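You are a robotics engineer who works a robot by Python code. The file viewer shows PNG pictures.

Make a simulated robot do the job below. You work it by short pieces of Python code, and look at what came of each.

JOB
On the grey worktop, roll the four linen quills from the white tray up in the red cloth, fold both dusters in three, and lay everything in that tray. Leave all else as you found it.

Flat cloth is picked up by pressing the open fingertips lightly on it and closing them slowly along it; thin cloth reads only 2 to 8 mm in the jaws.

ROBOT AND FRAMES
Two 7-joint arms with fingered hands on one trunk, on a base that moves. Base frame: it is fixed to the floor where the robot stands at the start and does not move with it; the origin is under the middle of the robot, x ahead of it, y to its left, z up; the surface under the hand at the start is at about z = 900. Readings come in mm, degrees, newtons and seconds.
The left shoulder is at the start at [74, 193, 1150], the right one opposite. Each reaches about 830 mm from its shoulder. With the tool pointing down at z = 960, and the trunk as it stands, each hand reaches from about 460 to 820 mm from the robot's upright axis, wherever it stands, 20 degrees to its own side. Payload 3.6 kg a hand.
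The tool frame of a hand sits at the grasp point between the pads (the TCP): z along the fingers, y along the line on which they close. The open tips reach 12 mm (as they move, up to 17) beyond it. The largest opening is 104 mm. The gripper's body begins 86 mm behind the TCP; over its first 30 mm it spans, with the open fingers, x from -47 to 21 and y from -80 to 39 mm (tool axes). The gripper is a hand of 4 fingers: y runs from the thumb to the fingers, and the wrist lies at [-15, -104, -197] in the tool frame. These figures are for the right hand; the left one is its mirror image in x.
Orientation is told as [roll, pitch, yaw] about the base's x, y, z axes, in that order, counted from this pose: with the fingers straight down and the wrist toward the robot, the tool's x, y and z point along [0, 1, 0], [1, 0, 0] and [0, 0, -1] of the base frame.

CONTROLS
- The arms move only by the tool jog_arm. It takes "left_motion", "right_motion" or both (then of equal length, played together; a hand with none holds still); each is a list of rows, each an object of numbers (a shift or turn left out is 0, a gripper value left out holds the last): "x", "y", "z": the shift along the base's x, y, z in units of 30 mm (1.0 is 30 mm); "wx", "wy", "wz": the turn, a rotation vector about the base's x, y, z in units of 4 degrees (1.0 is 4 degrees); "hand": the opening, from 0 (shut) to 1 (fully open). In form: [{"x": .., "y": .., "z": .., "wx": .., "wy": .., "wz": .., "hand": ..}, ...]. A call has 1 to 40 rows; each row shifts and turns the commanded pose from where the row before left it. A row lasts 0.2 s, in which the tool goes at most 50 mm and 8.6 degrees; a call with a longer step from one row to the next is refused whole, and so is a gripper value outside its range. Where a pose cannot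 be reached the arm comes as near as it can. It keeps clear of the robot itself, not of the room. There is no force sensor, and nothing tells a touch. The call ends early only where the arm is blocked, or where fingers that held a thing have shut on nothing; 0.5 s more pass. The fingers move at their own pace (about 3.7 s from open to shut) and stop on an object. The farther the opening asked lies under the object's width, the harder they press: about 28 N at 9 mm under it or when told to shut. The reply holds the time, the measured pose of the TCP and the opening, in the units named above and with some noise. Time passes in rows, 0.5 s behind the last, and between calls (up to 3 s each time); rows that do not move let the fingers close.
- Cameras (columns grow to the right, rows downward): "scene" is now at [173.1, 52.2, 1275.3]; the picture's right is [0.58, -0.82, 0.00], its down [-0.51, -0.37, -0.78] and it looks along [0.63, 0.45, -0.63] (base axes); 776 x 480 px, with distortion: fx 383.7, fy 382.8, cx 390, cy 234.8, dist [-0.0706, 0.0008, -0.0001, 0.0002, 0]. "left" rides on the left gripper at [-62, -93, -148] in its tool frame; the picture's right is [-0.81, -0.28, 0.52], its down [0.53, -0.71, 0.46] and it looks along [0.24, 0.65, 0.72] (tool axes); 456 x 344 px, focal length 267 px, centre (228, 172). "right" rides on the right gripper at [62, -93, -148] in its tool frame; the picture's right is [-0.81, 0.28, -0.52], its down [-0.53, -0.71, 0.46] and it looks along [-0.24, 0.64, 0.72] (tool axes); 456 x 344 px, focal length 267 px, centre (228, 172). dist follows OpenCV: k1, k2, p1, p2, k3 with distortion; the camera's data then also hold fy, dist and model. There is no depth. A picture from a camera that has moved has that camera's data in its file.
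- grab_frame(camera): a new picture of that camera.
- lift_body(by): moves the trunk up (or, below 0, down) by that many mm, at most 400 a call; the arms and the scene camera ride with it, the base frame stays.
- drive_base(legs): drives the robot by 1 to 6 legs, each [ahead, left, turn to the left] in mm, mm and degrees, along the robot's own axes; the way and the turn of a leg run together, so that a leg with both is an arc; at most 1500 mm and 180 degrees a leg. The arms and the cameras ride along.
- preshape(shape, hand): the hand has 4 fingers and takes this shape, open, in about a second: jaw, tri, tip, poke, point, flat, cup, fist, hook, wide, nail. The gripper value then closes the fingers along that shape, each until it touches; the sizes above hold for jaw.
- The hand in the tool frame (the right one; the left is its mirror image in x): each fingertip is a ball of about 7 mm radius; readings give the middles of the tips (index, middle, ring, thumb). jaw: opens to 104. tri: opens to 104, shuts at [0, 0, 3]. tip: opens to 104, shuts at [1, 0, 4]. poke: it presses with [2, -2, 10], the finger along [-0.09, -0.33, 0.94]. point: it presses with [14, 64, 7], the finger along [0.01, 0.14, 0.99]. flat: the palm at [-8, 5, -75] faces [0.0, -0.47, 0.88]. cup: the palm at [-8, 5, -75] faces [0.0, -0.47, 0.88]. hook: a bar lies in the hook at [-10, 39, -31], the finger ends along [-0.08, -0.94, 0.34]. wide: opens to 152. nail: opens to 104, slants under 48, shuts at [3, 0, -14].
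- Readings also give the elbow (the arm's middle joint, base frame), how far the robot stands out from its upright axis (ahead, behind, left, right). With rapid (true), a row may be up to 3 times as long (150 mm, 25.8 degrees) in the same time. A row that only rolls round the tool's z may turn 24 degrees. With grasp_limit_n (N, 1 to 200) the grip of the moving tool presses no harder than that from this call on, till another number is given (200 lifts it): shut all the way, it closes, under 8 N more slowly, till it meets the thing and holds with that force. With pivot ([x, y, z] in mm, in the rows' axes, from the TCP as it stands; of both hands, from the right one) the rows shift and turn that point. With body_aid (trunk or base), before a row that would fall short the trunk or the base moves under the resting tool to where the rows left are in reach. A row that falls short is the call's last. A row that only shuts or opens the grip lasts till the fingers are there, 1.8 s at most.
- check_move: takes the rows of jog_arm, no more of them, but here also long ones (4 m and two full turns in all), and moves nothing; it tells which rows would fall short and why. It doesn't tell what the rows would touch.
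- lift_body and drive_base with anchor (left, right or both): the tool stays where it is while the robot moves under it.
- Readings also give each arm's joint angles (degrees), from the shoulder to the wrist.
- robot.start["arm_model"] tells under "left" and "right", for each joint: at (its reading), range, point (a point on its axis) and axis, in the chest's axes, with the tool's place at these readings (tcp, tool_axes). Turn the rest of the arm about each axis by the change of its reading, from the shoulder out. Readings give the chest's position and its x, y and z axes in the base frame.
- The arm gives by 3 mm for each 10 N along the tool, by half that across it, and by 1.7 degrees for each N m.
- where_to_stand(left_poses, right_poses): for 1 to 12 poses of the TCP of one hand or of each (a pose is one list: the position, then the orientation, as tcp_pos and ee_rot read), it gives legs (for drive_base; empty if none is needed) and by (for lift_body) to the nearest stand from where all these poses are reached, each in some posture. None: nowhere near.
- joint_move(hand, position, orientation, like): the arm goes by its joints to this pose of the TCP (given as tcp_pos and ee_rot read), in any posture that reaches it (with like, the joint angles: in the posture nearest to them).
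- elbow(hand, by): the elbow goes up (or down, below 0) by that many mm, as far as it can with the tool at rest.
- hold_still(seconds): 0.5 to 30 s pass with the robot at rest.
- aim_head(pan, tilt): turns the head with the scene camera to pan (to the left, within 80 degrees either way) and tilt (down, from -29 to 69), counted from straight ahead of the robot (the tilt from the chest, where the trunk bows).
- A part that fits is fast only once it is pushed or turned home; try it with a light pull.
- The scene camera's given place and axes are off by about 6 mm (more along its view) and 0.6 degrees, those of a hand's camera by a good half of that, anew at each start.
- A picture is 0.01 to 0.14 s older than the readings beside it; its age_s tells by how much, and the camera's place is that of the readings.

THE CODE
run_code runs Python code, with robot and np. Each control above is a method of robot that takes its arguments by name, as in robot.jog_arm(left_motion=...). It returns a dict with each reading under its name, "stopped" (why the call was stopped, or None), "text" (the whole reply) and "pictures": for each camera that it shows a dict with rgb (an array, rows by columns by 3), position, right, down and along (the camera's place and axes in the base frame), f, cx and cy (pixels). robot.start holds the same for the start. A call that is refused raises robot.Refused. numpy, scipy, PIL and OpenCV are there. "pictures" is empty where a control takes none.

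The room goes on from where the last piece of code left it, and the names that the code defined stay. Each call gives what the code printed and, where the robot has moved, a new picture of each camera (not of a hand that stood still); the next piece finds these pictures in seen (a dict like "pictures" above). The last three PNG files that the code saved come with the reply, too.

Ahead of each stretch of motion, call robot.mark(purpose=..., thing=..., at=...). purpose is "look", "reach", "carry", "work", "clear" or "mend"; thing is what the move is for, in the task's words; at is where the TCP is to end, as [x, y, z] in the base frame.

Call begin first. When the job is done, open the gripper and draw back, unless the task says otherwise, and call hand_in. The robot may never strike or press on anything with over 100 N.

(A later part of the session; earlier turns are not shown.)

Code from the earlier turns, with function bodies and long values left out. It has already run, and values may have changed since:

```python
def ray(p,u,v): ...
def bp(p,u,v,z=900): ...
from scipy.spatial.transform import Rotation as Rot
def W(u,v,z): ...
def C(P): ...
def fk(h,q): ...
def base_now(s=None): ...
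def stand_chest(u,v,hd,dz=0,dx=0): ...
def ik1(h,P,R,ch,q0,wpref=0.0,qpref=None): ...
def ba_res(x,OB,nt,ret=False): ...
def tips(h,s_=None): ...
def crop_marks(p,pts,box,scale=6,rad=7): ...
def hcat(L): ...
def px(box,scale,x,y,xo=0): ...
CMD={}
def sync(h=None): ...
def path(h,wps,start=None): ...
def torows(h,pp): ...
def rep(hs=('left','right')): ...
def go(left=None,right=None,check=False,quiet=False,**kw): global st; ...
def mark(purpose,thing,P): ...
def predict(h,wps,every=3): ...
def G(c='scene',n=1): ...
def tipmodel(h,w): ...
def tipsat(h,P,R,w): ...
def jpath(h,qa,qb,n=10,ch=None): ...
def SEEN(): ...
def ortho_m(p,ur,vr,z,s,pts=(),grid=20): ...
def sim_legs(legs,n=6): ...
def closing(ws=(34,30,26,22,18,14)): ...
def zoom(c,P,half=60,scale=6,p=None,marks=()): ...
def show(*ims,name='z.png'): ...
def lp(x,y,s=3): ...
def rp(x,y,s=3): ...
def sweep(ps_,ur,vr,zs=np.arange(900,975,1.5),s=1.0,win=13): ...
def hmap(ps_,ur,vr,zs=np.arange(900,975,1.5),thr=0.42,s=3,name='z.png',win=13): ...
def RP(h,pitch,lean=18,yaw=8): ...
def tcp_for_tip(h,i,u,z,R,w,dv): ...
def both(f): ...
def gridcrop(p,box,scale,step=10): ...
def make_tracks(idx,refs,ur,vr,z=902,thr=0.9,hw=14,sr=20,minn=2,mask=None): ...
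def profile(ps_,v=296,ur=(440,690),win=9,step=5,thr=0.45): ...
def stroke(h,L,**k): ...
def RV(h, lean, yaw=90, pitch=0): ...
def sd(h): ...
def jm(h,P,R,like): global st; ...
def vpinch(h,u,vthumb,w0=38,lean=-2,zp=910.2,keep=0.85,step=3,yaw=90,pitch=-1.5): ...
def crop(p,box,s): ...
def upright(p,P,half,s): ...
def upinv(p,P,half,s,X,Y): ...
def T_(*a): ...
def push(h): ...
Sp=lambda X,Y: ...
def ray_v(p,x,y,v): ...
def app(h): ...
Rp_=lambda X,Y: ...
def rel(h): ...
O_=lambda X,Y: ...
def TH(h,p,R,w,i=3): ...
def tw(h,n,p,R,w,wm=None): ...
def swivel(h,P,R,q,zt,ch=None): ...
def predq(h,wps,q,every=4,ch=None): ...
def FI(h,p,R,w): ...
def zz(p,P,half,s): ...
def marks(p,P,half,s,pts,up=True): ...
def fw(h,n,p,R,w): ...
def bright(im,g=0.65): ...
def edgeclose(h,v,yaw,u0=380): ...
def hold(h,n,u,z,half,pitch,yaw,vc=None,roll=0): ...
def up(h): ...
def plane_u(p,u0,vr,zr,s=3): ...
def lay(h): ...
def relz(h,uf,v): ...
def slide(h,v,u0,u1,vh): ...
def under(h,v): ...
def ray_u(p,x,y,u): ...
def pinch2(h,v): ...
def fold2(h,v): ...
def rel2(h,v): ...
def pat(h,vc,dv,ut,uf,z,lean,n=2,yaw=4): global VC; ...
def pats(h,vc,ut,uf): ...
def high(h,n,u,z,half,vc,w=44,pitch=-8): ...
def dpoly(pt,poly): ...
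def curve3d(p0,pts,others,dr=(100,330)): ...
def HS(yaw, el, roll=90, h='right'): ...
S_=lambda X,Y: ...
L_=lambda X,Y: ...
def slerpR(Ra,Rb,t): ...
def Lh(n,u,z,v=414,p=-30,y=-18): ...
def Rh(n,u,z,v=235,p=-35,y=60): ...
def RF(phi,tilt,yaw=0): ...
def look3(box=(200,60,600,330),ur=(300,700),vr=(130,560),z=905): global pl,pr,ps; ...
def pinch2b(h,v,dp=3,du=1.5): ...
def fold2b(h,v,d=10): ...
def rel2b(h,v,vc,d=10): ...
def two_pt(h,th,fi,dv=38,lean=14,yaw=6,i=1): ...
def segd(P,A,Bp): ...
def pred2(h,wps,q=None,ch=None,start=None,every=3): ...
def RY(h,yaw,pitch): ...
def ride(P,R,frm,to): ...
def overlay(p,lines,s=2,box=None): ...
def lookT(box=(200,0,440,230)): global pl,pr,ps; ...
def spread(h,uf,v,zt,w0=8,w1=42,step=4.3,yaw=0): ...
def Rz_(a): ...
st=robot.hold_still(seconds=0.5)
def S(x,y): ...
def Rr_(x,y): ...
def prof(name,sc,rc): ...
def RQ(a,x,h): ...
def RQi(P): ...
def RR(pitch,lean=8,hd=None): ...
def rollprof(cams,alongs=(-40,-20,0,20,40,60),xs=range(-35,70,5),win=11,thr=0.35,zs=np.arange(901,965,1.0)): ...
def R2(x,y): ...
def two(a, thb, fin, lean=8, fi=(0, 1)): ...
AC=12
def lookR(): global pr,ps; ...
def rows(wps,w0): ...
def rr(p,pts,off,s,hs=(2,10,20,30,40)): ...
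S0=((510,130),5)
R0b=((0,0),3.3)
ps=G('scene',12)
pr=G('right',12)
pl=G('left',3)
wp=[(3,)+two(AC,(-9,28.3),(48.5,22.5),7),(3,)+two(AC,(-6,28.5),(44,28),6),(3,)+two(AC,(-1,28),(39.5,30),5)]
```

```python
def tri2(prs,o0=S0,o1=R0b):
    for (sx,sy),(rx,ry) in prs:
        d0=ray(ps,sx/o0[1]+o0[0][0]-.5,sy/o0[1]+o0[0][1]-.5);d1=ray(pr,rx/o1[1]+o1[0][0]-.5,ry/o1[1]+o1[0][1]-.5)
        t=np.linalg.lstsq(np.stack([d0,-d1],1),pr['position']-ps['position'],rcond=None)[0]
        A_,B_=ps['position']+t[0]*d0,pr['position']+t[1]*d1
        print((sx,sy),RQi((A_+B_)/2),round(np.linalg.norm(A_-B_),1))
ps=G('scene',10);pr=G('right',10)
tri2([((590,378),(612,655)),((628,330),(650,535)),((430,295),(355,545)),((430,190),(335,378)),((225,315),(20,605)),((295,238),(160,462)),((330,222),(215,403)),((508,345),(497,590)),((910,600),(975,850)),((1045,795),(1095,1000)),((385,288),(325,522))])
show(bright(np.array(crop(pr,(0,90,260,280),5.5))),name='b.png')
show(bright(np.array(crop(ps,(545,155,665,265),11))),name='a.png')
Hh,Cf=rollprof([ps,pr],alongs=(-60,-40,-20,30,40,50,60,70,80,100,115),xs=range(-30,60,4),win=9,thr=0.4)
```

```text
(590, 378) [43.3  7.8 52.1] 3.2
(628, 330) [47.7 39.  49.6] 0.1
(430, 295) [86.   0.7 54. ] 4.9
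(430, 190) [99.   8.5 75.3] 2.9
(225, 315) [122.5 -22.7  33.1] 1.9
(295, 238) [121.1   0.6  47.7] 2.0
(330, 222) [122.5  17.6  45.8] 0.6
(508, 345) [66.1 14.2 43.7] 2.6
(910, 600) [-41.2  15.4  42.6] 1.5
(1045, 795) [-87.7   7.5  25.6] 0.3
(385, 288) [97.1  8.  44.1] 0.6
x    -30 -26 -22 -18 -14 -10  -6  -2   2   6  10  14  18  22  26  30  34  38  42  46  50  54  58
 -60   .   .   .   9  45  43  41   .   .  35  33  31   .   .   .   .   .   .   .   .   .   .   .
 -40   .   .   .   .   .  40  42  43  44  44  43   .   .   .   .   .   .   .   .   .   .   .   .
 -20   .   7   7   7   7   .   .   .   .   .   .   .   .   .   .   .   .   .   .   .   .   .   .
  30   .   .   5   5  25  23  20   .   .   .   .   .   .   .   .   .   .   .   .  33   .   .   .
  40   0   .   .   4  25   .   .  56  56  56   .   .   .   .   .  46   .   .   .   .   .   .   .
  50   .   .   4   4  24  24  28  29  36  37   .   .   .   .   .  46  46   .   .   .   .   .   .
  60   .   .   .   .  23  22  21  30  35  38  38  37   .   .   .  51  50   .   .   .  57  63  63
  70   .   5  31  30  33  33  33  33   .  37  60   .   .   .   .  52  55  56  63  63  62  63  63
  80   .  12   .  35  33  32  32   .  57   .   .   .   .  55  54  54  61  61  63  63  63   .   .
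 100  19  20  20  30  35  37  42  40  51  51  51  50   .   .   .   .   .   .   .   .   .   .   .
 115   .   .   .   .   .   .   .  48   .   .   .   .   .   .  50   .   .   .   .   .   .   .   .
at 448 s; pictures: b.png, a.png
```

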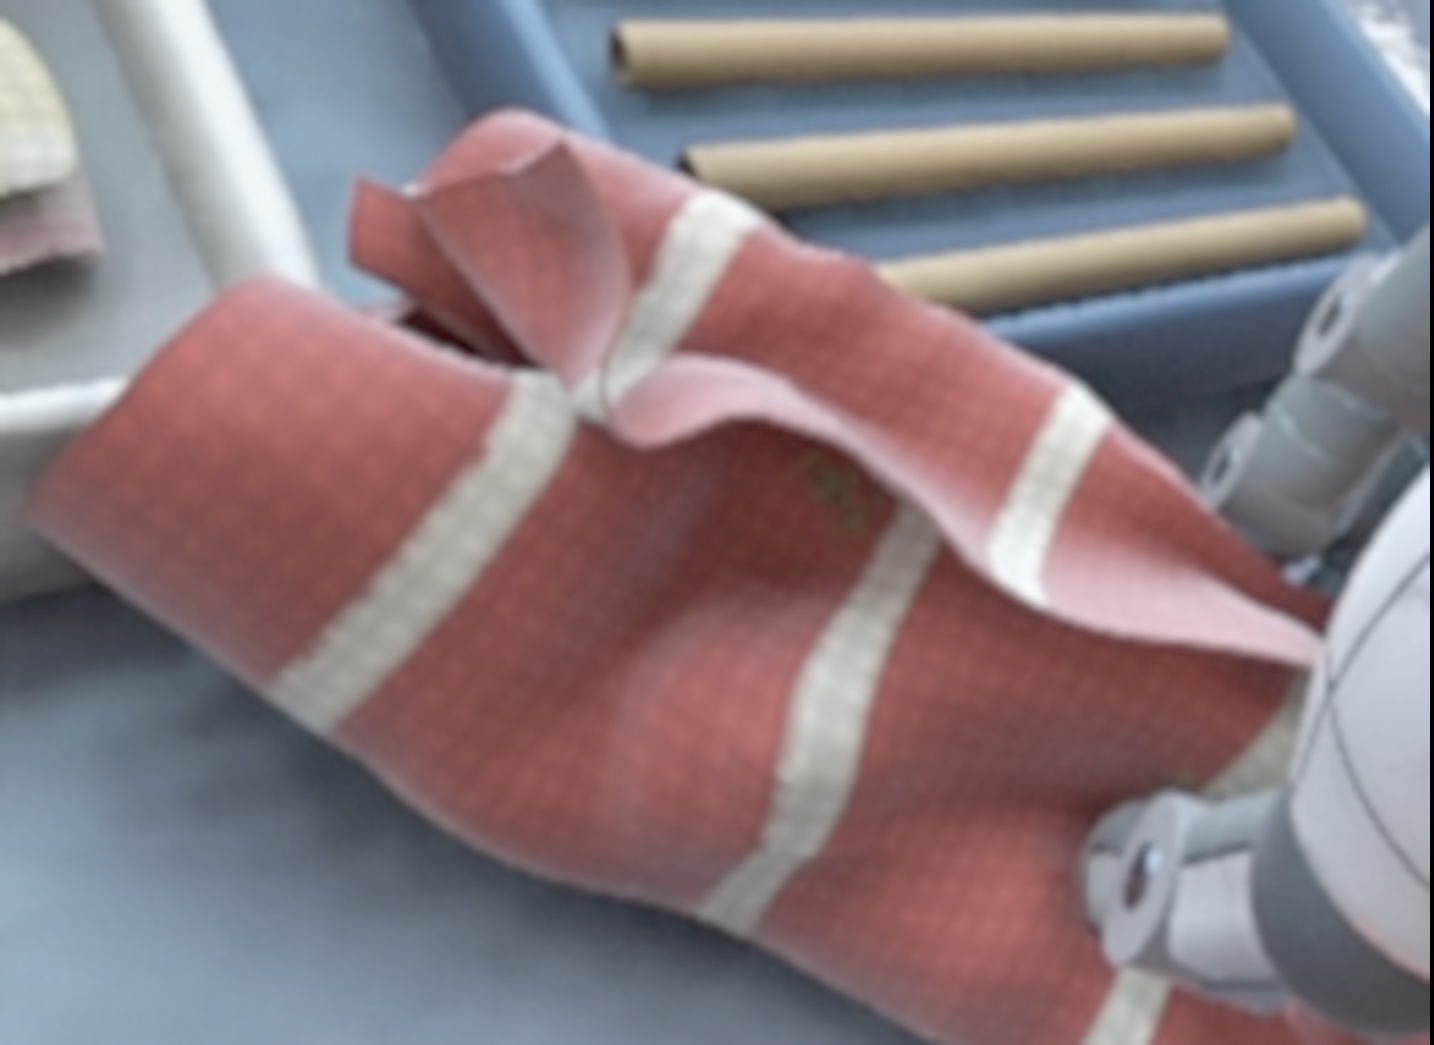

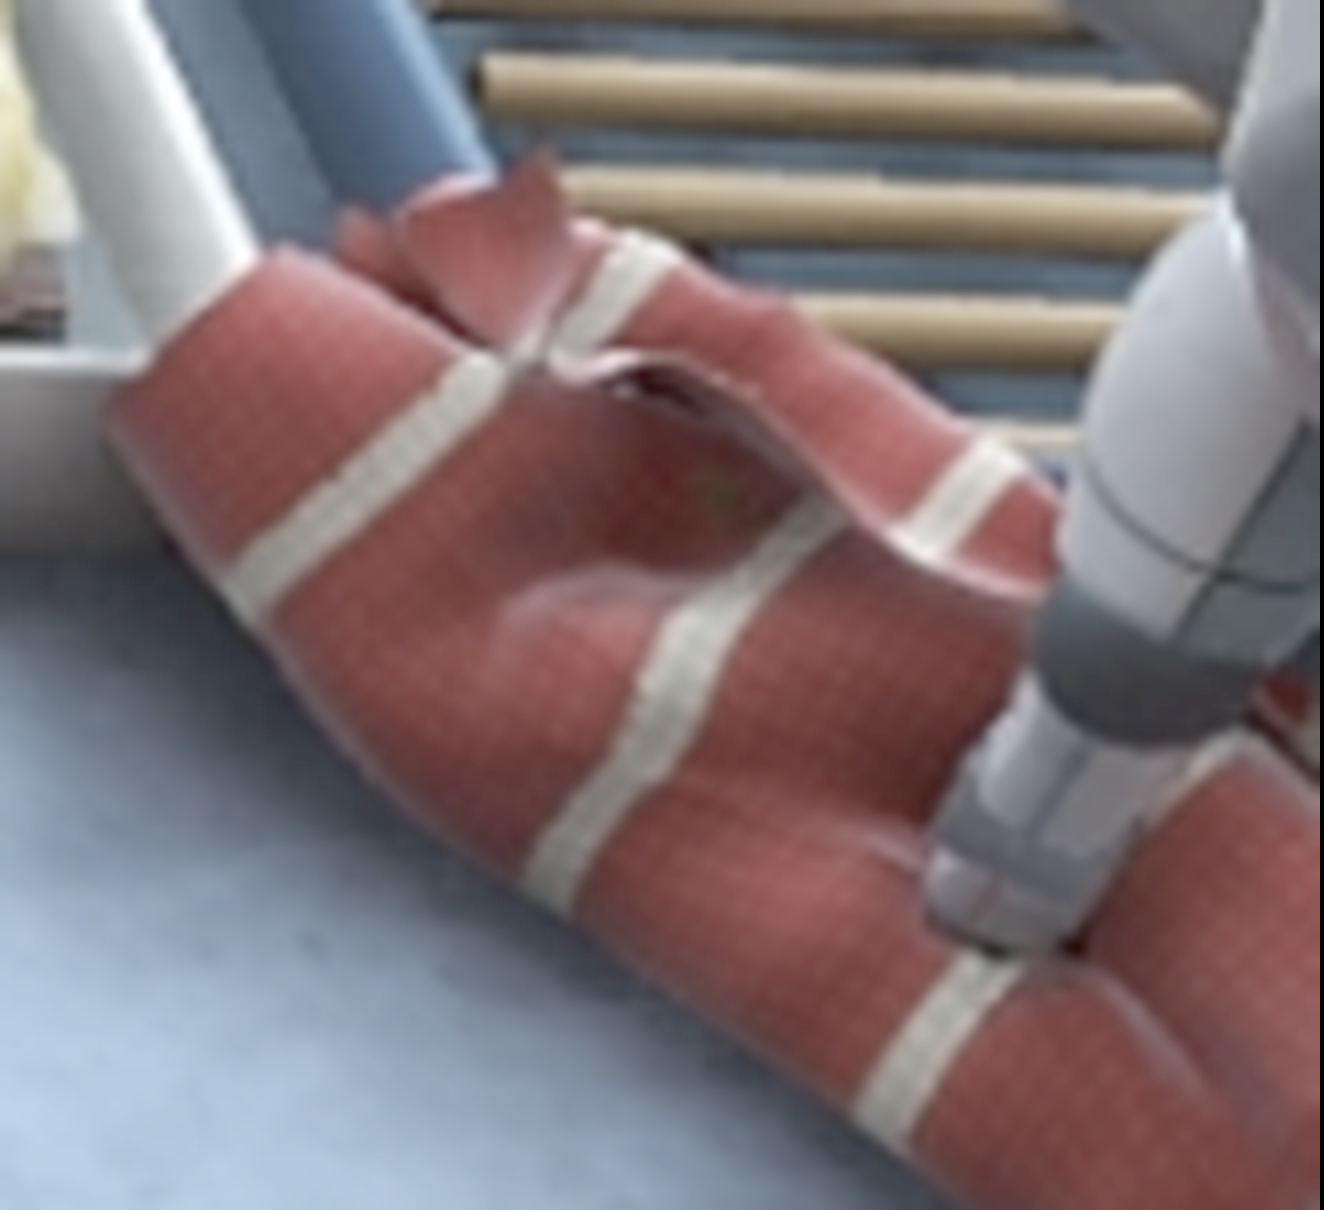

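```python
P,R=CMD['right'];P=P-[0,0,0.7]
mark('mend','red cloth roll',P)
go(right=[(1,P,R,0),(3,P,R,0)],grasp_limit_n=14)
lookR()
```

```text
right tcp [631.3 282.3 934.4] rpy [  4.9  -5.7 -52. ] w 19.8 err [-0.1  0.2  1.3] elbow [ 367.4  124.2 1159. ] q [126.0, 64.0, -103.0, 122.0, 47.0, -96.0, 116.0]
   tips [[647.0, 272.6, 931.8], [633.6, 261.7, 931.5], [618.9, 252.3, 933.0], [621.7, 296.3, 929.6]]
t 449.4 chest z 1158.7 stopped None
tips [[18.4, 36.5, 30.8], [1.2, 36.8, 30.5], [-16.2, 35.2, 32.0], [13.1, 2.2, 28.6]] w 19.8
at 450 s; pictures: scene, right, a.png, b.png
```

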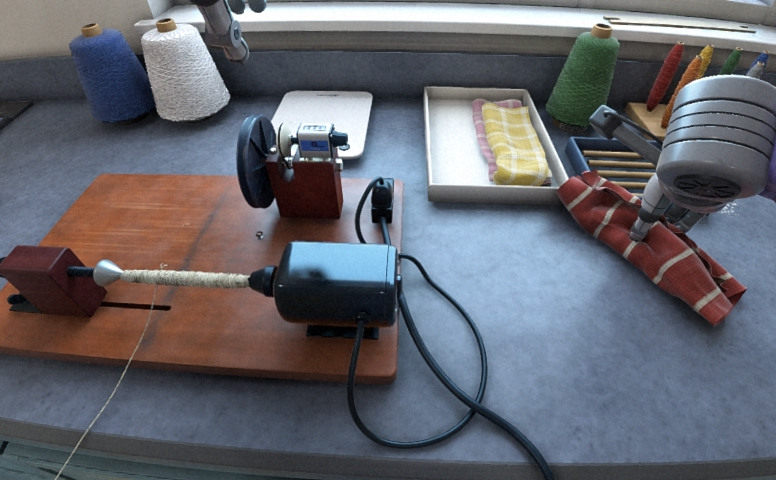

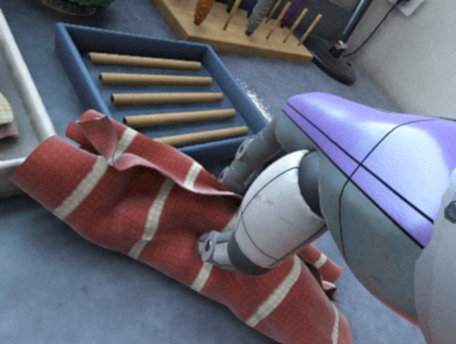

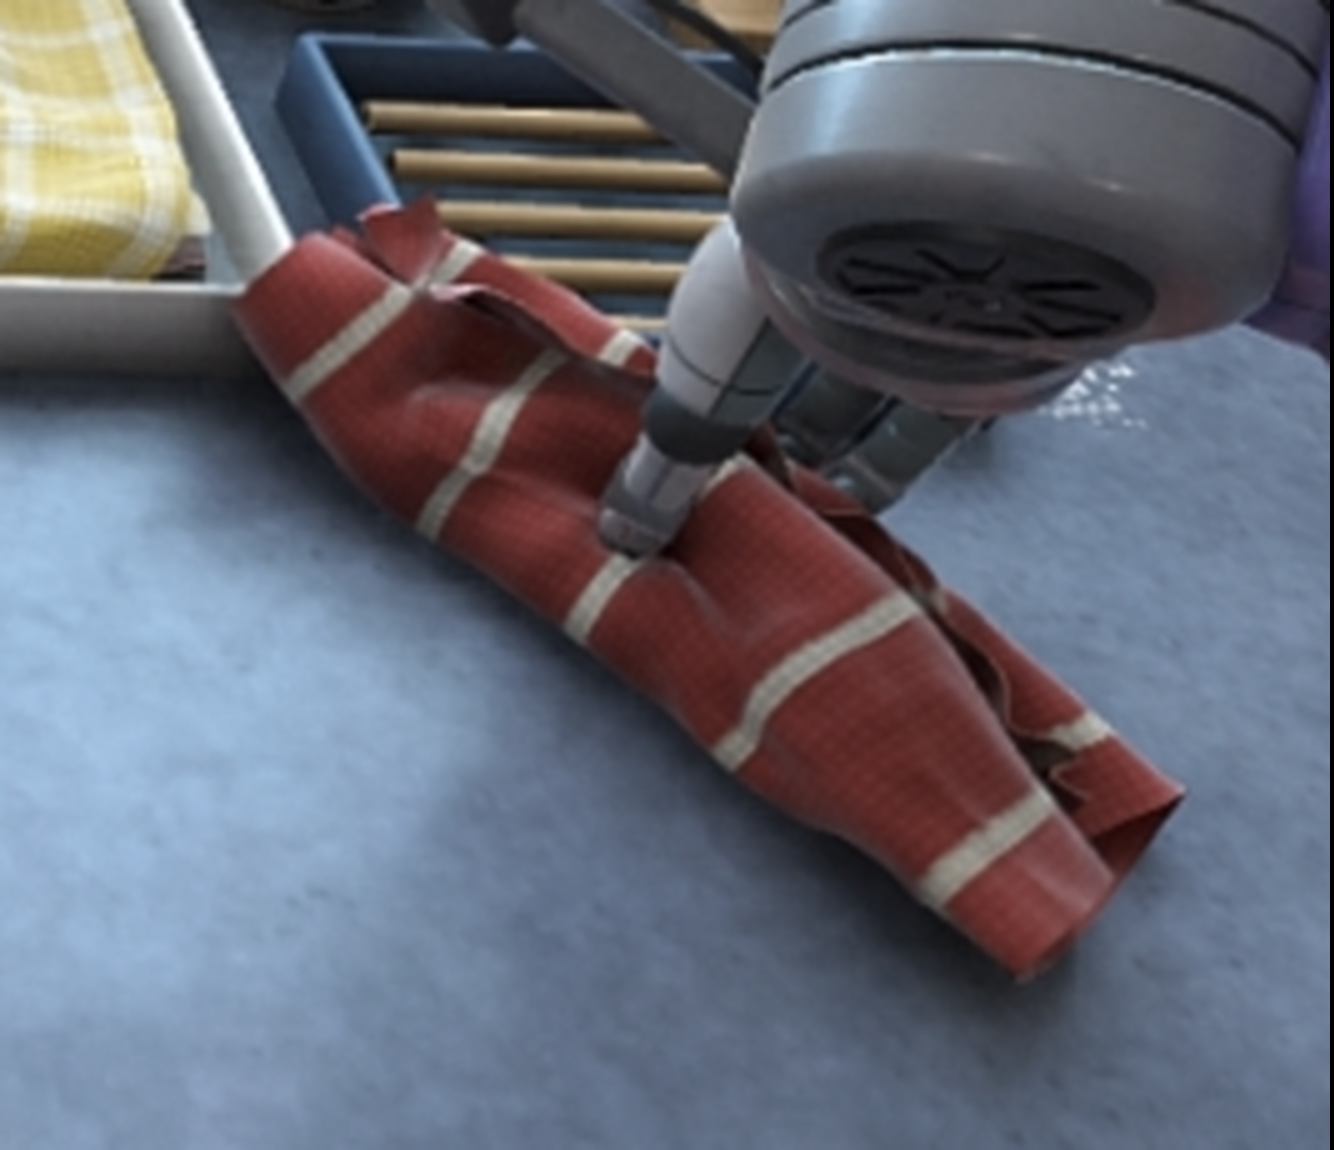

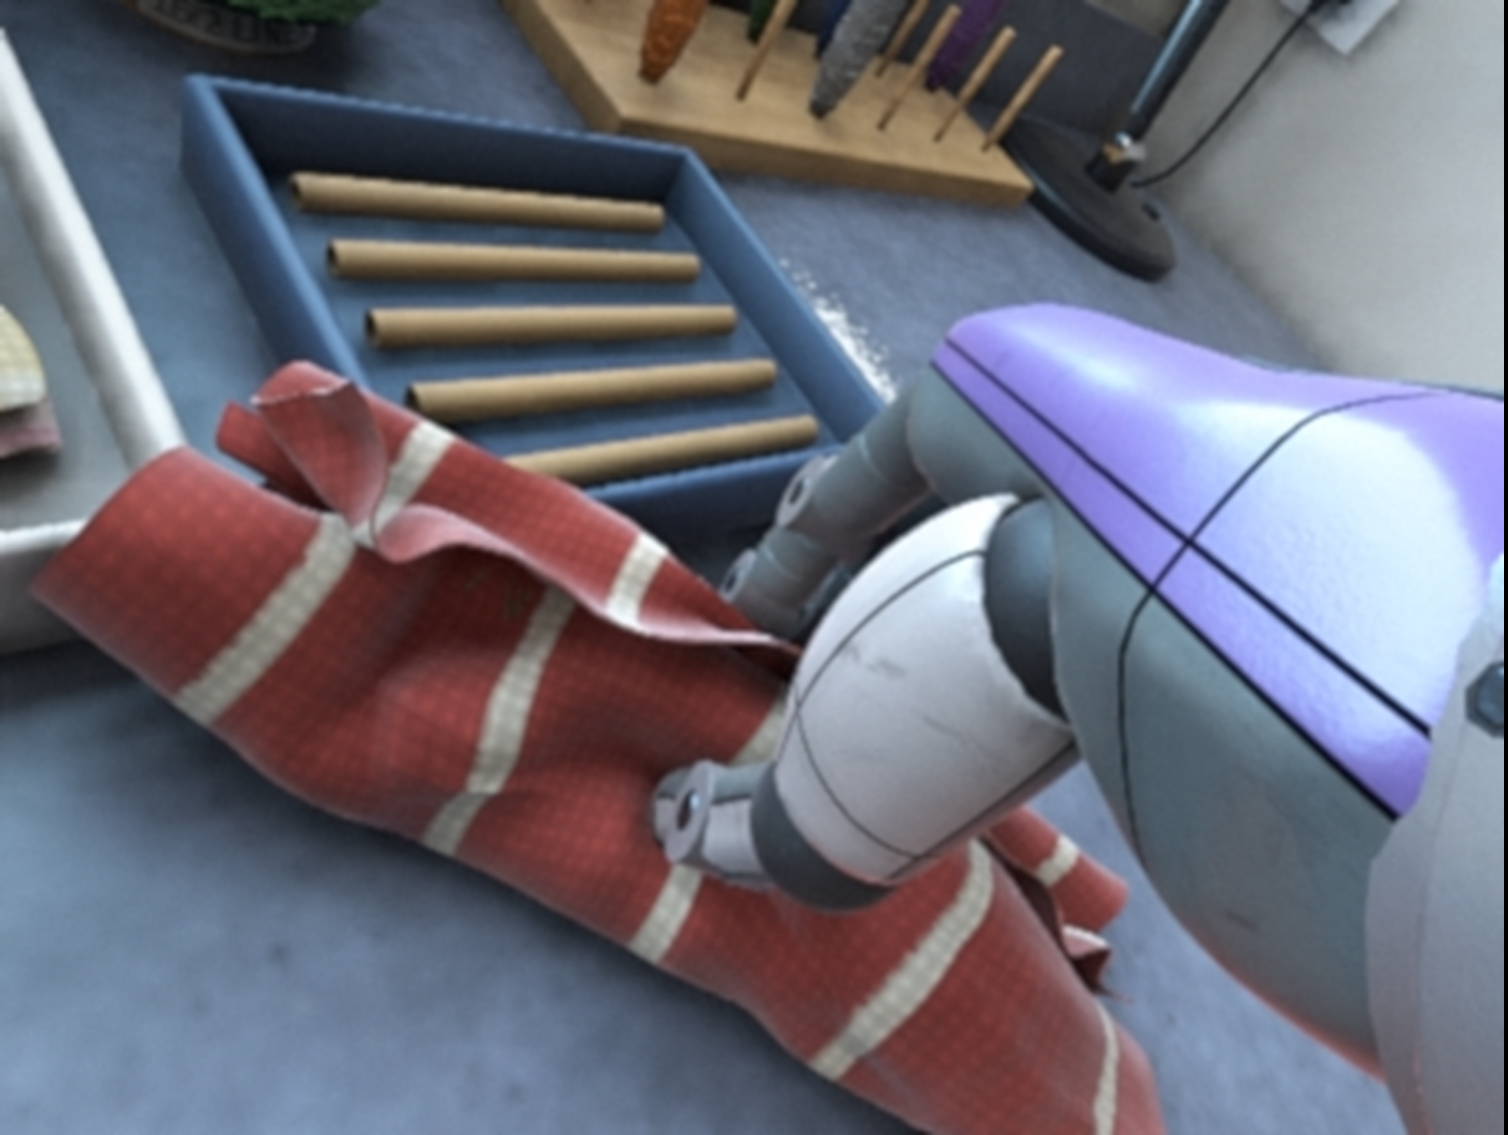

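```python
print(base_now())
print([ (j['range']) for j in robot.start['arm_model']['right']['joints']] if 'joints' in robot.start['arm_model']['right'] else robot.start['arm_model']['right'].keys())
```

```text
(105.9, 568.1, 3.1)
dict_keys(['at', 'range', 'point', 'axis', 'slides', 'tcp', 'tool_axes'])
at 450 s; pictures: none, as the robot has not moved
```

```python
print(robot.start['arm_model']['right']['range'])
P0,R0c=CMD['right']
pit0=-5.6
print(np.round(Rot.from_matrix(R0c@RR(-5.6,5).T).as_rotvec(degrees=True),1))
for pit in (-5,-2,0,2): print(pit,np.round(Rot.from_matrix(R0c@RR(pit,5).T).as_rotvec(degrees=True),1))
b=base_now()
# B: anchored turn
q=np.array(st['right_joint angles'],float)
Pl=W(612,272,968)
q=pred2('right',[(8,Pl,R0c,0)],every=7)
for hd in np.linspace(3.1,26,6):
    ch=stand_chest(b[0],b[1],hd);q,e,pts,mg=ik1('right',Pl,R0c,ch,q);print(round(hd),q.round().tolist(),round(e,1),C(pts[3]).round())
ch=stand_chest(b[0],b[1],26)
wB=[(8,W(640,330,1010),RR(-5,6,-62),0),(8,W(730,450,1015),RR(-5,7,-82),0),(8,W(835,505,1005),RR(-5,8,-90),0),(6,W(848,505,940),RR(-5,8,-90),0)]
pred2('right',wB,q,ch,(Pl,R0c))
```

```text
[[-66.0, 170.0], [-23.0, 147.0], [-147.0, 147.0], [2.0, 144.0], [-164.0, 164.0], [-115.0, 115.0], [-172.0, 172.0]]
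[-0.1 -0.1  0. ]
-5 [-0.5 -0.5  0. ]
-2 [-2.4 -2.8  0. ]
0 [-3.7 -4.3  0. ]
2 [-5.  -5.8  0. ]
0 [629.0, 281.0, 937.0] [139.0, 62.0, -119.0, 123.0, 51.0, -91.0, 120.0] e 0.0 elb [368.0, 128.0, 1192.0] wr [528.0, 358.0, 1121.0] cam-arm 92
7 [612.0, 272.0, 968.0] [144.0, 66.0, -117.0, 127.0, 54.0, -94.0, 116.0] e 0.0 elb [347.0, 115.0, 1197.0] wr [511.0, 349.0, 1152.0] cam-arm 92
3 [143.0, 66.0, -117.0, 127.0, 54.0, -94.0, 117.0] 0.0 [ 349.  114. 1199.]
8 [143.0, 74.0, -116.0, 130.0, 52.0, -97.0, 115.0] 0.0 [ 349.  111. 1183.]
12 [142.0, 83.0, -113.0, 133.0, 50.0, -100.0, 112.0] 0.0 [ 348.  110. 1165.]
17 [109.0, 91.0, -79.0, 135.0, 49.0, -101.0, 110.0] 0.0 [ 344.  112. 1152.]
21 [60.0, 107.0, -38.0, 137.0, 54.0, -89.0, 118.0] 0.0 [ 340.  127. 1225.]
26 [64.0, 117.0, -48.0, 139.0, 55.0, -81.0, 122.0] 0.0 [ 337.  146. 1261.]
0 [613.0, 276.0, 976.0] [64.0, 116.0, -45.0, 139.0, 57.0, -84.0, 122.0] e 0.0 elb [340.0, 145.0, 1258.0] wr [513.0, 355.0, 1159.0] cam-arm 92
3 [621.0, 295.0, 995.0] [50.0, 118.0, -28.0, 137.0, 64.0, -86.0, 127.0] e 0.0 elb [362.0, 164.0, 1283.0] wr [526.0, 379.0, 1180.0] cam-arm 92
6 [635.0, 320.0, 1008.0] [34.0, 120.0, -11.0, 133.0, 71.0, -88.0, 133.0] e 0.0 elb [392.0, 189.0, 1302.0] wr [545.0, 409.0, 1193.0] cam-arm 92
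9 [656.0, 356.0, 1012.0] [15.0, 123.0, 8.0, 127.0, 78.0, -91.0, 141.0] e 0.0 elb [436.0, 227.0, 1312.0] wr [575.0, 453.0, 1196.0] cam-arm 92
12 [691.0, 408.0, 1014.0] [-6.0, 130.0, 28.0, 113.0, 85.0, -96.0, 147.0] e 0.0 elb [487.0, 283.0, 1306.0] wr [622.0, 514.0, 1198.0] cam-arm 92
15 [730.0, 450.0, 1015.0] [-20.0, 138.0, 39.0, 97.0, 89.0, -100.0, 149.0] e 0.0 elb [521.0, 337.0, 1292.0] wr [674.0, 564.0, 1199.0] cam-arm 92
18 [775.0, 478.0, 1014.0] [-30.0, 144.0, 46.0, 79.0, 88.0, -102.0, 144.0] e 0.0 elb [543.0, 381.0, 1268.0] wr [724.0, 596.0, 1197.0] cam-arm 92
21 [819.0, 500.0, 1009.0] [-50.0, 147.0, 78.0, 58.0, 65.0, -114.0, 133.0] e 0.1 elb [567.0, 416.0, 1193.0] wr [773.0, 619.0, 1193.0] cam-arm 92
22 [829.0, 504.0, 1007.0] [-54.0, 147.0, 84.0, 57.0, 60.0, -115.0, 132.0] e 6.7 elb [568.0, 418.0, 1181.0] wr [777.0, 617.0, 1191.0] cam-arm 99
23 [835.0, 505.0, 1005.0] [-55.0, 147.0, 87.0, 56.0, 58.0, -115.0, 132.0] e 11.1 elb [569.0, 418.0, 1176.0] wr [780.0, 615.0, 1189.0] cam-arm 103
24 [838.0, 505.0, 1001.0] [-56.0, 147.0, 89.0, 56.0, 56.0, -115.0, 131.0] e 12.5 elb [569.0, 418.0, 1169.0] wr [782.0, 614.0, 1185.0] cam-arm 105
25 [842.0, 505.0, 993.0] [-58.0, 147.0, 90.0, 55.0, 55.0, -114.0, 131.0] e 13.8 elb [570.0, 418.0, 1164.0] wr [783.0, 613.0, 1177.0] cam-arm 106
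26 [844.0, 505.0, 982.0] [-59.0, 147.0, 90.0, 55.0, 54.0, -113.0, 131.0] e 14.8 elb [570.0, 418.0, 1159.0] wr [784.0, 612.0, 1167.0] cam-arm 108
27 [846.0, 505.0, 969.0] [-60.0, 147.0, 90.0, 55.0, 54.0, -112.0, 132.0] e 15.7 elb [570.0, 418.0, 1152.0] wr [786.0, 611.0, 1154.0] cam-arm 109
28 [848.0, 505.0, 955.0] [-61.0, 147.0, 90.0, 54.0, 54.0, -110.0, 132.0] e 16.4 elb [570.0, 418.0, 1146.0] wr [786.0, 611.0, 1141.0] cam-arm 110
29 [848.0, 505.0, 940.0] [-63.0, 147.0, 90.0, 54.0, 54.0, -109.0, 133.0] e 16.9 elb [570.0, 418.0, 1138.0] wr [786.0, 610.0, 1126.0] cam-arm 110
at 450 s; pictures: none, as the robot has not moved
```

```python
for yaw1,Pm in ((-90,(625,290,1020)),(-100,(640,290,1020)),(-80,(640,270,1020))):
    print('---',yaw1,Pm)
    wA=[(8,Pl,R0c,0),(14,W(*Pm),RR(-5,6,yaw1),0)]
    q=pred2('right',wA,every=7)
    P1,R1=ride(W(*Pm),RR(-5,6,yaw1),b,(b[0],b[1],26));print('after turn',C(P1))
    w2=[(8,W(770,510,1015),RR(-5,7,-85),0),(6,W(835,505,1000),RR(-5,8,-90),0),(6,W(848,505,940),RR(-5,8,-90),0)]
    pred2('right',w2,q,ch,(P1,R1),every=4)
```

```text
--- -90 (625, 290, 1020)
0 [628.0, 280.0, 938.0] [139.0, 63.0, -119.0, 123.0, 51.0, -91.0, 120.0] e 0.0 elb [366.0, 127.0, 1192.0] wr [526.0, 357.0, 1121.0] cam-arm 92
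7 [612.0, 272.0, 968.0] [144.0, 66.0, -117.0, 127.0, 54.0, -94.0, 116.0] e 0.0 elb [347.0, 115.0, 1197.0] wr [511.0, 349.0, 1152.0] cam-arm 92
14 [614.0, 276.0, 995.0] [149.0, 57.0, -119.0, 120.0, 67.0, -104.0, 133.0] e 0.0 elb [379.0, 146.0, 1231.0] wr [541.0, 380.0, 1179.0] cam-arm 92
21 [625.0, 290.0, 1020.0] [152.0, 45.0, -123.0, 107.0, 82.0, -109.0, 147.0] e 0.0 elb [410.0, 191.0, 1265.0] wr [589.0, 411.0, 1205.0] cam-arm 92
after turn [ 692.3  513.9 1020. ]
0 [702.0, 514.0, 1020.0] [152.0, 43.0, -123.0, 104.0, 83.0, -108.0, 147.0] e 0.0 elb [536.0, 346.0, 1266.0] wr [625.0, 614.0, 1204.0] cam-arm 92
4 [740.0, 512.0, 1018.0] [149.0, 38.0, -125.0, 89.0, 85.0, -107.0, 147.0] e 0.0 elb [544.0, 374.0, 1263.0] wr [678.0, 623.0, 1202.0] cam-arm 92
8 [781.0, 509.0, 1014.0] [144.0, 33.0, -126.0, 72.0, 86.0, -106.0, 143.0] e 0.0 elb [553.0, 407.0, 1251.0] wr [733.0, 627.0, 1198.0] cam-arm 92
12 [829.0, 505.0, 1004.0] [137.0, 26.0, -125.0, 51.0, 84.0, -104.0, 134.0] e 0.0 elb [561.0, 446.0, 1222.0] wr [786.0, 626.0, 1187.0] cam-arm 92
16 [844.0, 505.0, 977.0] [132.0, 23.0, -123.0, 43.0, 82.0, -102.0, 131.0] e 0.0 elb [564.0, 464.0, 1196.0] wr [802.0, 626.0, 1161.0] cam-arm 92
19 [848.0, 505.0, 940.0] [127.0, 23.0, -122.0, 40.0, 80.0, -99.0, 132.0] e 0.0 elb [566.0, 471.0, 1172.0] wr [806.0, 626.0, 1123.0] cam-arm 92
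--- -100 (640, 290, 1020)
0 [627.0, 280.0, 938.0] [139.0, 63.0, -119.0, 123.0, 51.0, -91.0, 120.0] e 0.0 elb [366.0, 127.0, 1192.0] wr [526.0, 357.0, 1121.0] cam-arm 92
7 [612.0, 272.0, 968.0] [144.0, 66.0, -117.0, 127.0, 54.0, -94.0, 116.0] e 0.0 elb [347.0, 115.0, 1197.0] wr [511.0, 349.0, 1152.0] cam-arm 92
14 [618.0, 276.0, 995.0] [149.0, 54.0, -121.0, 117.0, 70.0, -105.0, 137.0] e 0.0 elb [389.0, 156.0, 1237.0] wr [555.0, 386.0, 1179.0] cam-arm 92
21 [640.0, 290.0, 1020.0] [152.0, 39.0, -125.0, 98.0, 88.0, -109.0, 151.0] e 0.0 elb [427.0, 216.0, 1270.0] wr [626.0, 415.0, 1205.0] cam-arm 92
after turn [ 706.1  519.7 1020. ]
0 [713.0, 518.0, 1020.0] [151.0, 38.0, -125.0, 95.0, 88.0, -109.0, 151.0] e 0.0 elb [540.0, 371.0, 1271.0] wr [652.0, 629.0, 1204.0] cam-arm 92
4 [743.0, 513.0, 1018.0] [148.0, 36.0, -126.0, 86.0, 87.0, -108.0, 148.0] e 0.0 elb [546.0, 384.0, 1263.0] wr [689.0, 628.0, 1202.0] cam-arm 92
8 [781.0, 509.0, 1014.0] [145.0, 33.0, -126.0, 73.0, 86.0, -106.0, 143.0] e 0.0 elb [552.0, 406.0, 1251.0] wr [732.0, 627.0, 1198.0] cam-arm 92
12 [829.0, 505.0, 1004.0] [137.0, 26.0, -125.0, 51.0, 84.0, -104.0, 134.0] e 0.0 elb [561.0, 446.0, 1222.0] wr [785.0, 626.0, 1187.0] cam-arm 92
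16 [844.0, 505.0, 977.0] [132.0, 23.0, -123.0, 43.0, 82.0, -102.0, 131.0] e 0.0 elb [564.0, 464.0, 1196.0] wr [802.0, 626.0, 1161.0] cam-arm 92
19 [848.0, 505.0, 940.0] [127.0, 23.0, -122.0, 40.0, 80.0, -99.0, 132.0] e 0.0 elb [566.0, 471.0, 1172.0] wr [806.0, 626.0, 1123.0] cam-arm 92
--- -80 (640, 270, 1020)
0 [627.0, 280.0, 938.0] [139.0, 63.0, -119.0, 123.0, 51.0, -91.0, 120.0] e 0.0 elb [366.0, 127.0, 1192.0] wr [526.0, 358.0, 1121.0] cam-arm 92
7 [612.0, 272.0, 968.0] [144.0, 66.0, -117.0, 127.0, 54.0, -94.0, 116.0] e 0.0 elb [347.0, 115.0, 1197.0] wr [511.0, 349.0, 1152.0] cam-arm 92
14 [618.0, 270.0, 995.0] [148.0, 60.0, -118.0, 121.0, 63.0, -102.0, 127.0] e 0.0 elb [370.0, 136.0, 1222.0] wr [537.0, 368.0, 1179.0] cam-arm 92
21 [640.0, 270.0, 1020.0] [151.0, 51.0, -120.0, 109.0, 73.0, -105.0, 135.0] e 0.0 elb [396.0, 168.0, 1249.0] wr [584.0, 383.0, 1205.0] cam-arm 92
after turn [ 713.9  501.3 1020. ]
0 [719.0, 503.0, 1020.0] [151.0, 48.0, -121.0, 106.0, 75.0, -106.0, 137.0] e 0.0 elb [533.0, 322.0, 1255.0] wr [628.0, 591.0, 1204.0] cam-arm 92
4 [746.0, 509.0, 1018.0] [149.0, 40.0, -124.0, 91.0, 82.0, -106.0, 143.0] e 0.0 elb [543.0, 365.0, 1260.0] wr [677.0, 616.0, 1202.0] cam-arm 92
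8 [780.0, 510.0, 1014.0] [145.0, 33.0, -126.0, 73.0, 87.0, -106.0, 143.0] e 0.0 elb [552.0, 407.0, 1252.0] wr [732.0, 627.0, 1198.0] cam-arm 92
12 [829.0, 505.0, 1004.0] [137.0, 26.0, -125.0, 51.0, 84.0, -104.0, 134.0] e 0.0 elb [561.0, 446.0, 1222.0] wr [785.0, 626.0, 1187.0] cam-arm 92
16 [844.0, 505.0, 977.0] [132.0, 23.0, -123.0, 43.0, 82.0, -102.0, 131.0] e 0.0 elb [564.0, 464.0, 1196.0] wr [802.0, 626.0, 1161.0] cam-arm 92
19 [848.0, 505.0, 940.0] [127.0, 23.0, -122.0, 40.0, 80.0, -99.0, 132.0] e 0.0 elb [566.0, 471.0, 1172.0] wr [806.0, 626.0, 1123.0] cam-arm 92
at 450 s; pictures: none, as the robot has not moved
```

```python
P0,R0c=CMD['right'];c0=C(P0)
Pl=W(c0[0]-14,c0[1]-11,c0[2]+36)
mark('carry','red cloth roll',Pl)
go(right=[(4,W(c0[0],c0[1],c0[2]+12),R0c,0),(8,Pl,R0c,0)])
lookR()
```

```text
right tcp [617.5 271.1 969.3] rpy [  4.9  -5.7 -52. ] w 19.1 err [ 0.2 -0.1  0.2] elbow [ 348.9  112.5 1167. ] q [129.0, 68.0, -100.0, 126.0, 51.0, -99.0, 112.0]
   tips [[631.5, 262.3, 967.0], [618.9, 252.1, 967.4], [605.3, 243.3, 968.4], [607.9, 285.0, 964.5]]
t 452.9 chest z 1158.7 stopped None
tips [[-0.1, 35.0, 66.0], [-16.3, 35.4, 66.4], [-32.5, 33.9, 67.4], [-4.7, 2.6, 63.5]] w 19.1
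at 453 s; pictures: scene, right, a.png, b.png
```

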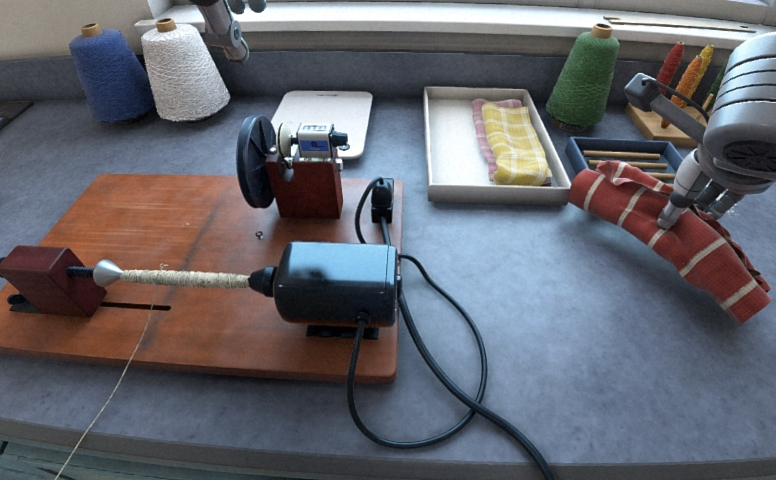

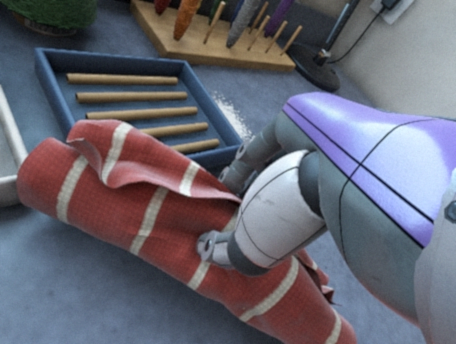

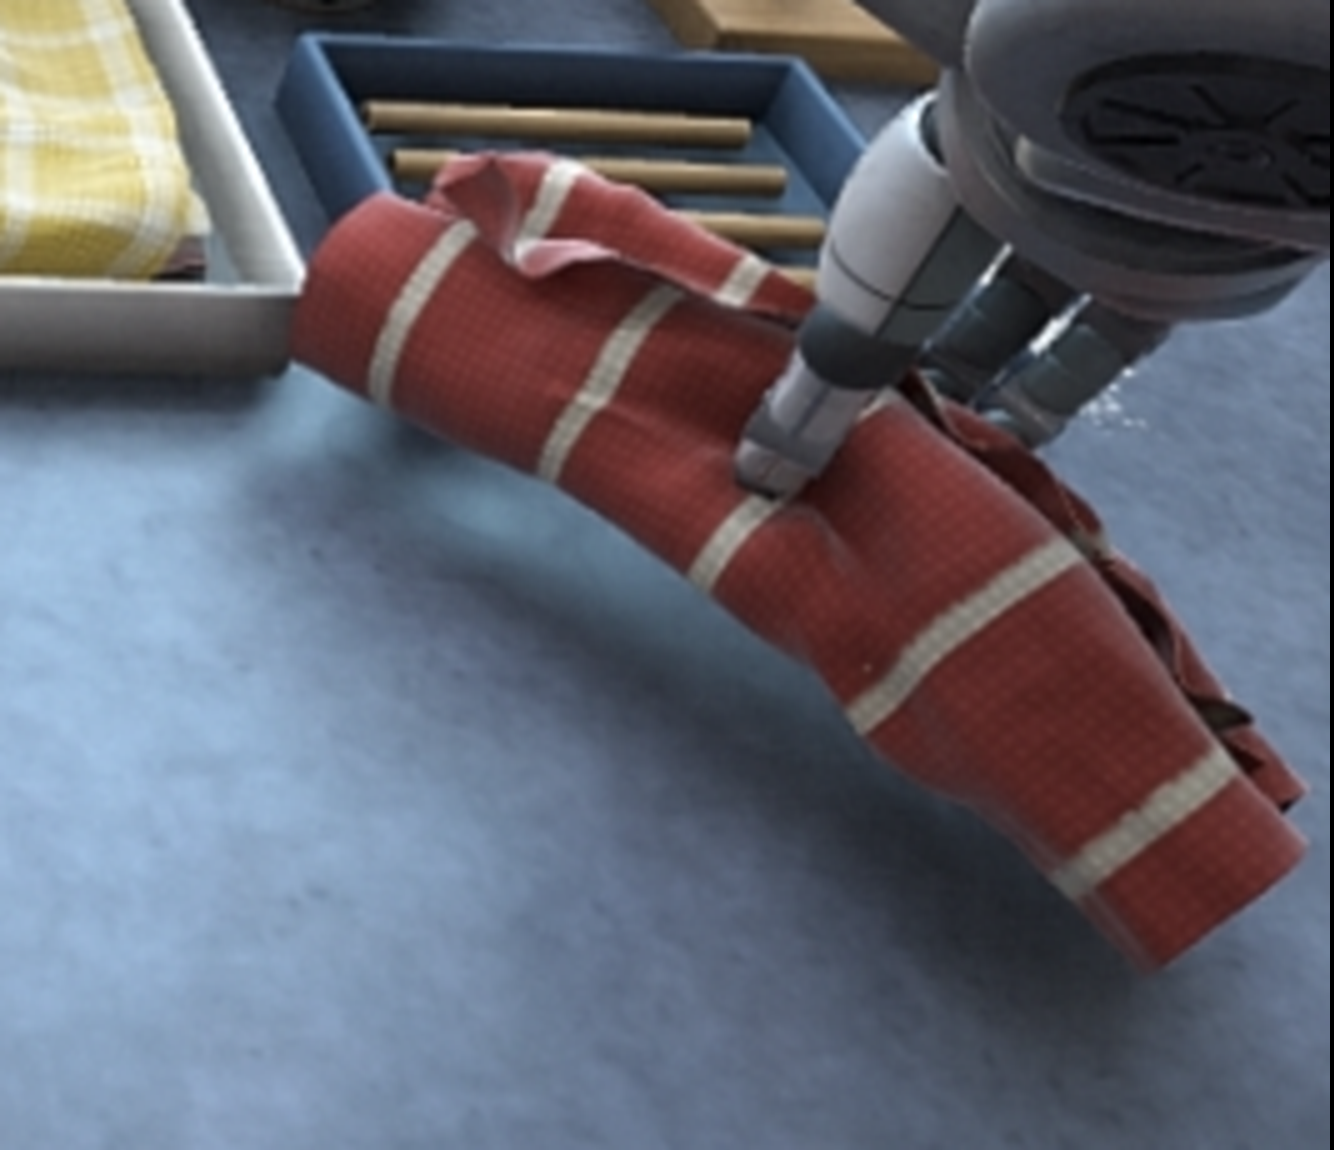

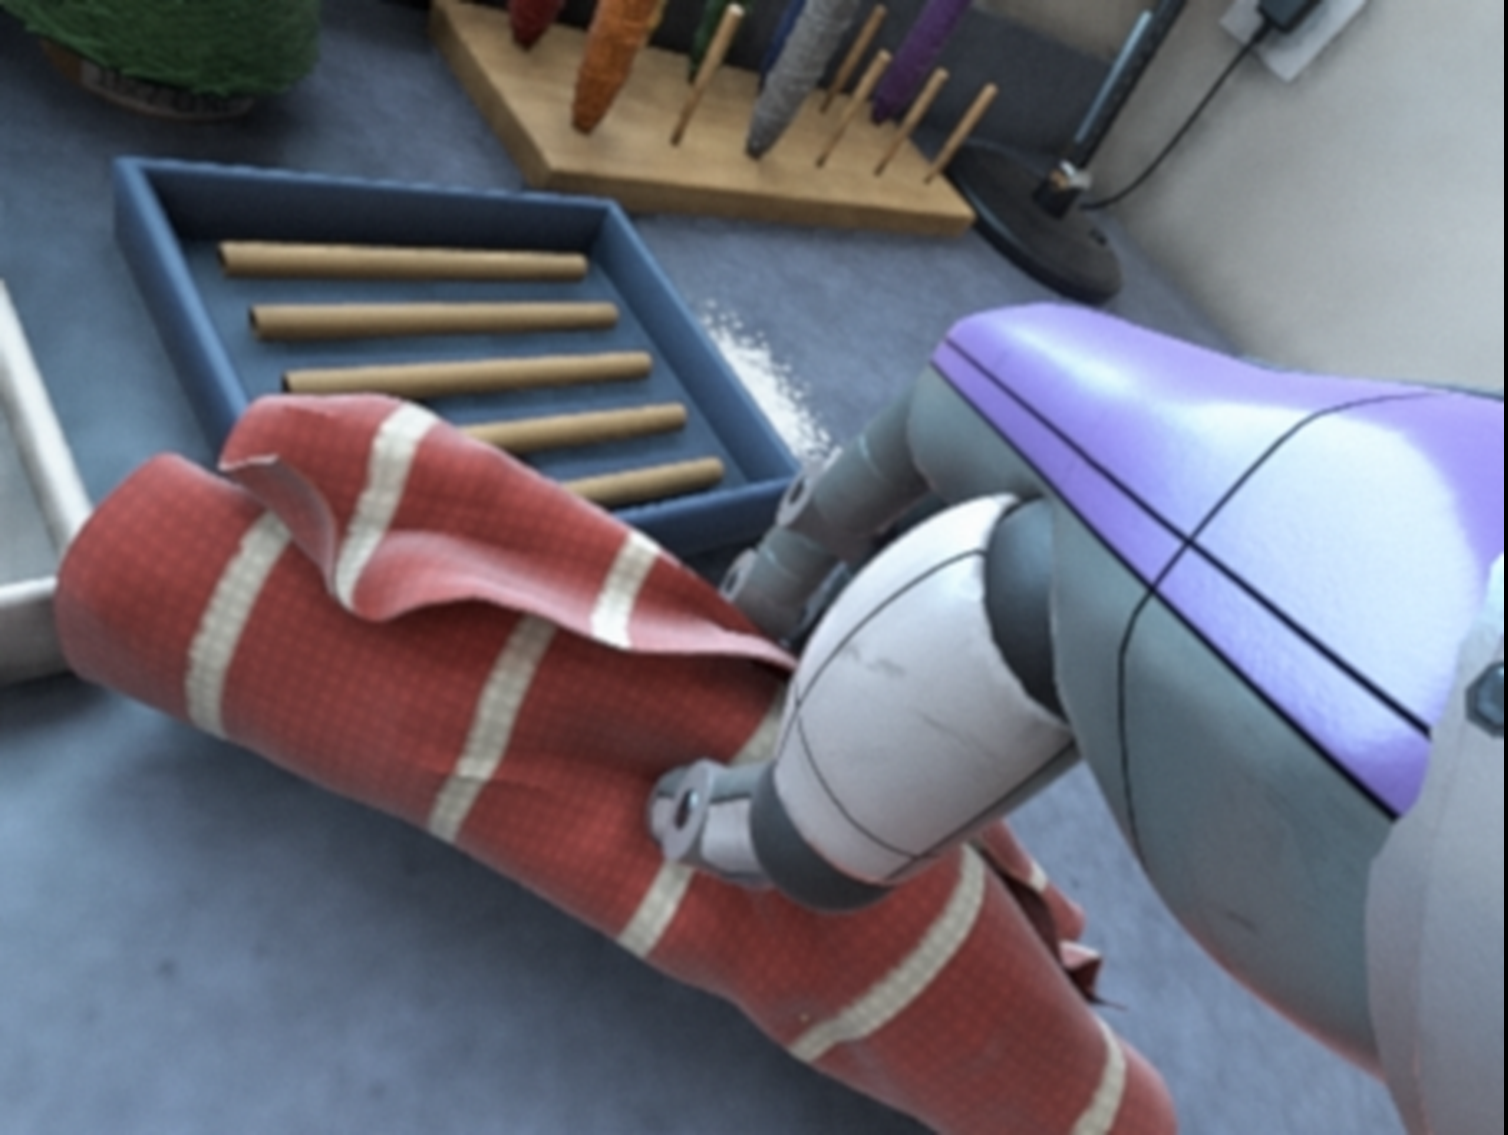

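```python
pr0=pr;ps0=ps
for k in range(2):
    st=robot.hold_still(seconds=1.5);print(st['t'],st['right_width'],RQi(tips('right')).tolist())
lookR()
```

```text
454.6 19.1 [[0.0, 35.2, 66.0], [-16.2, 35.5, 66.4], [-32.3, 34.0, 67.4], [-4.6, 2.8, 63.5]]
456.1 19.1 [[-0.1, 35.3, 66.0], [-16.3, 35.6, 66.4], [-32.4, 34.0, 67.4], [-4.6, 2.8, 63.5]]
tips [[-0.1, 35.3, 66.0], [-16.3, 35.6, 66.4], [-32.4, 34.0, 67.4], [-4.6, 2.8, 63.5]] w 19.1
at 456 s; pictures: scene, a.png, b.png
```

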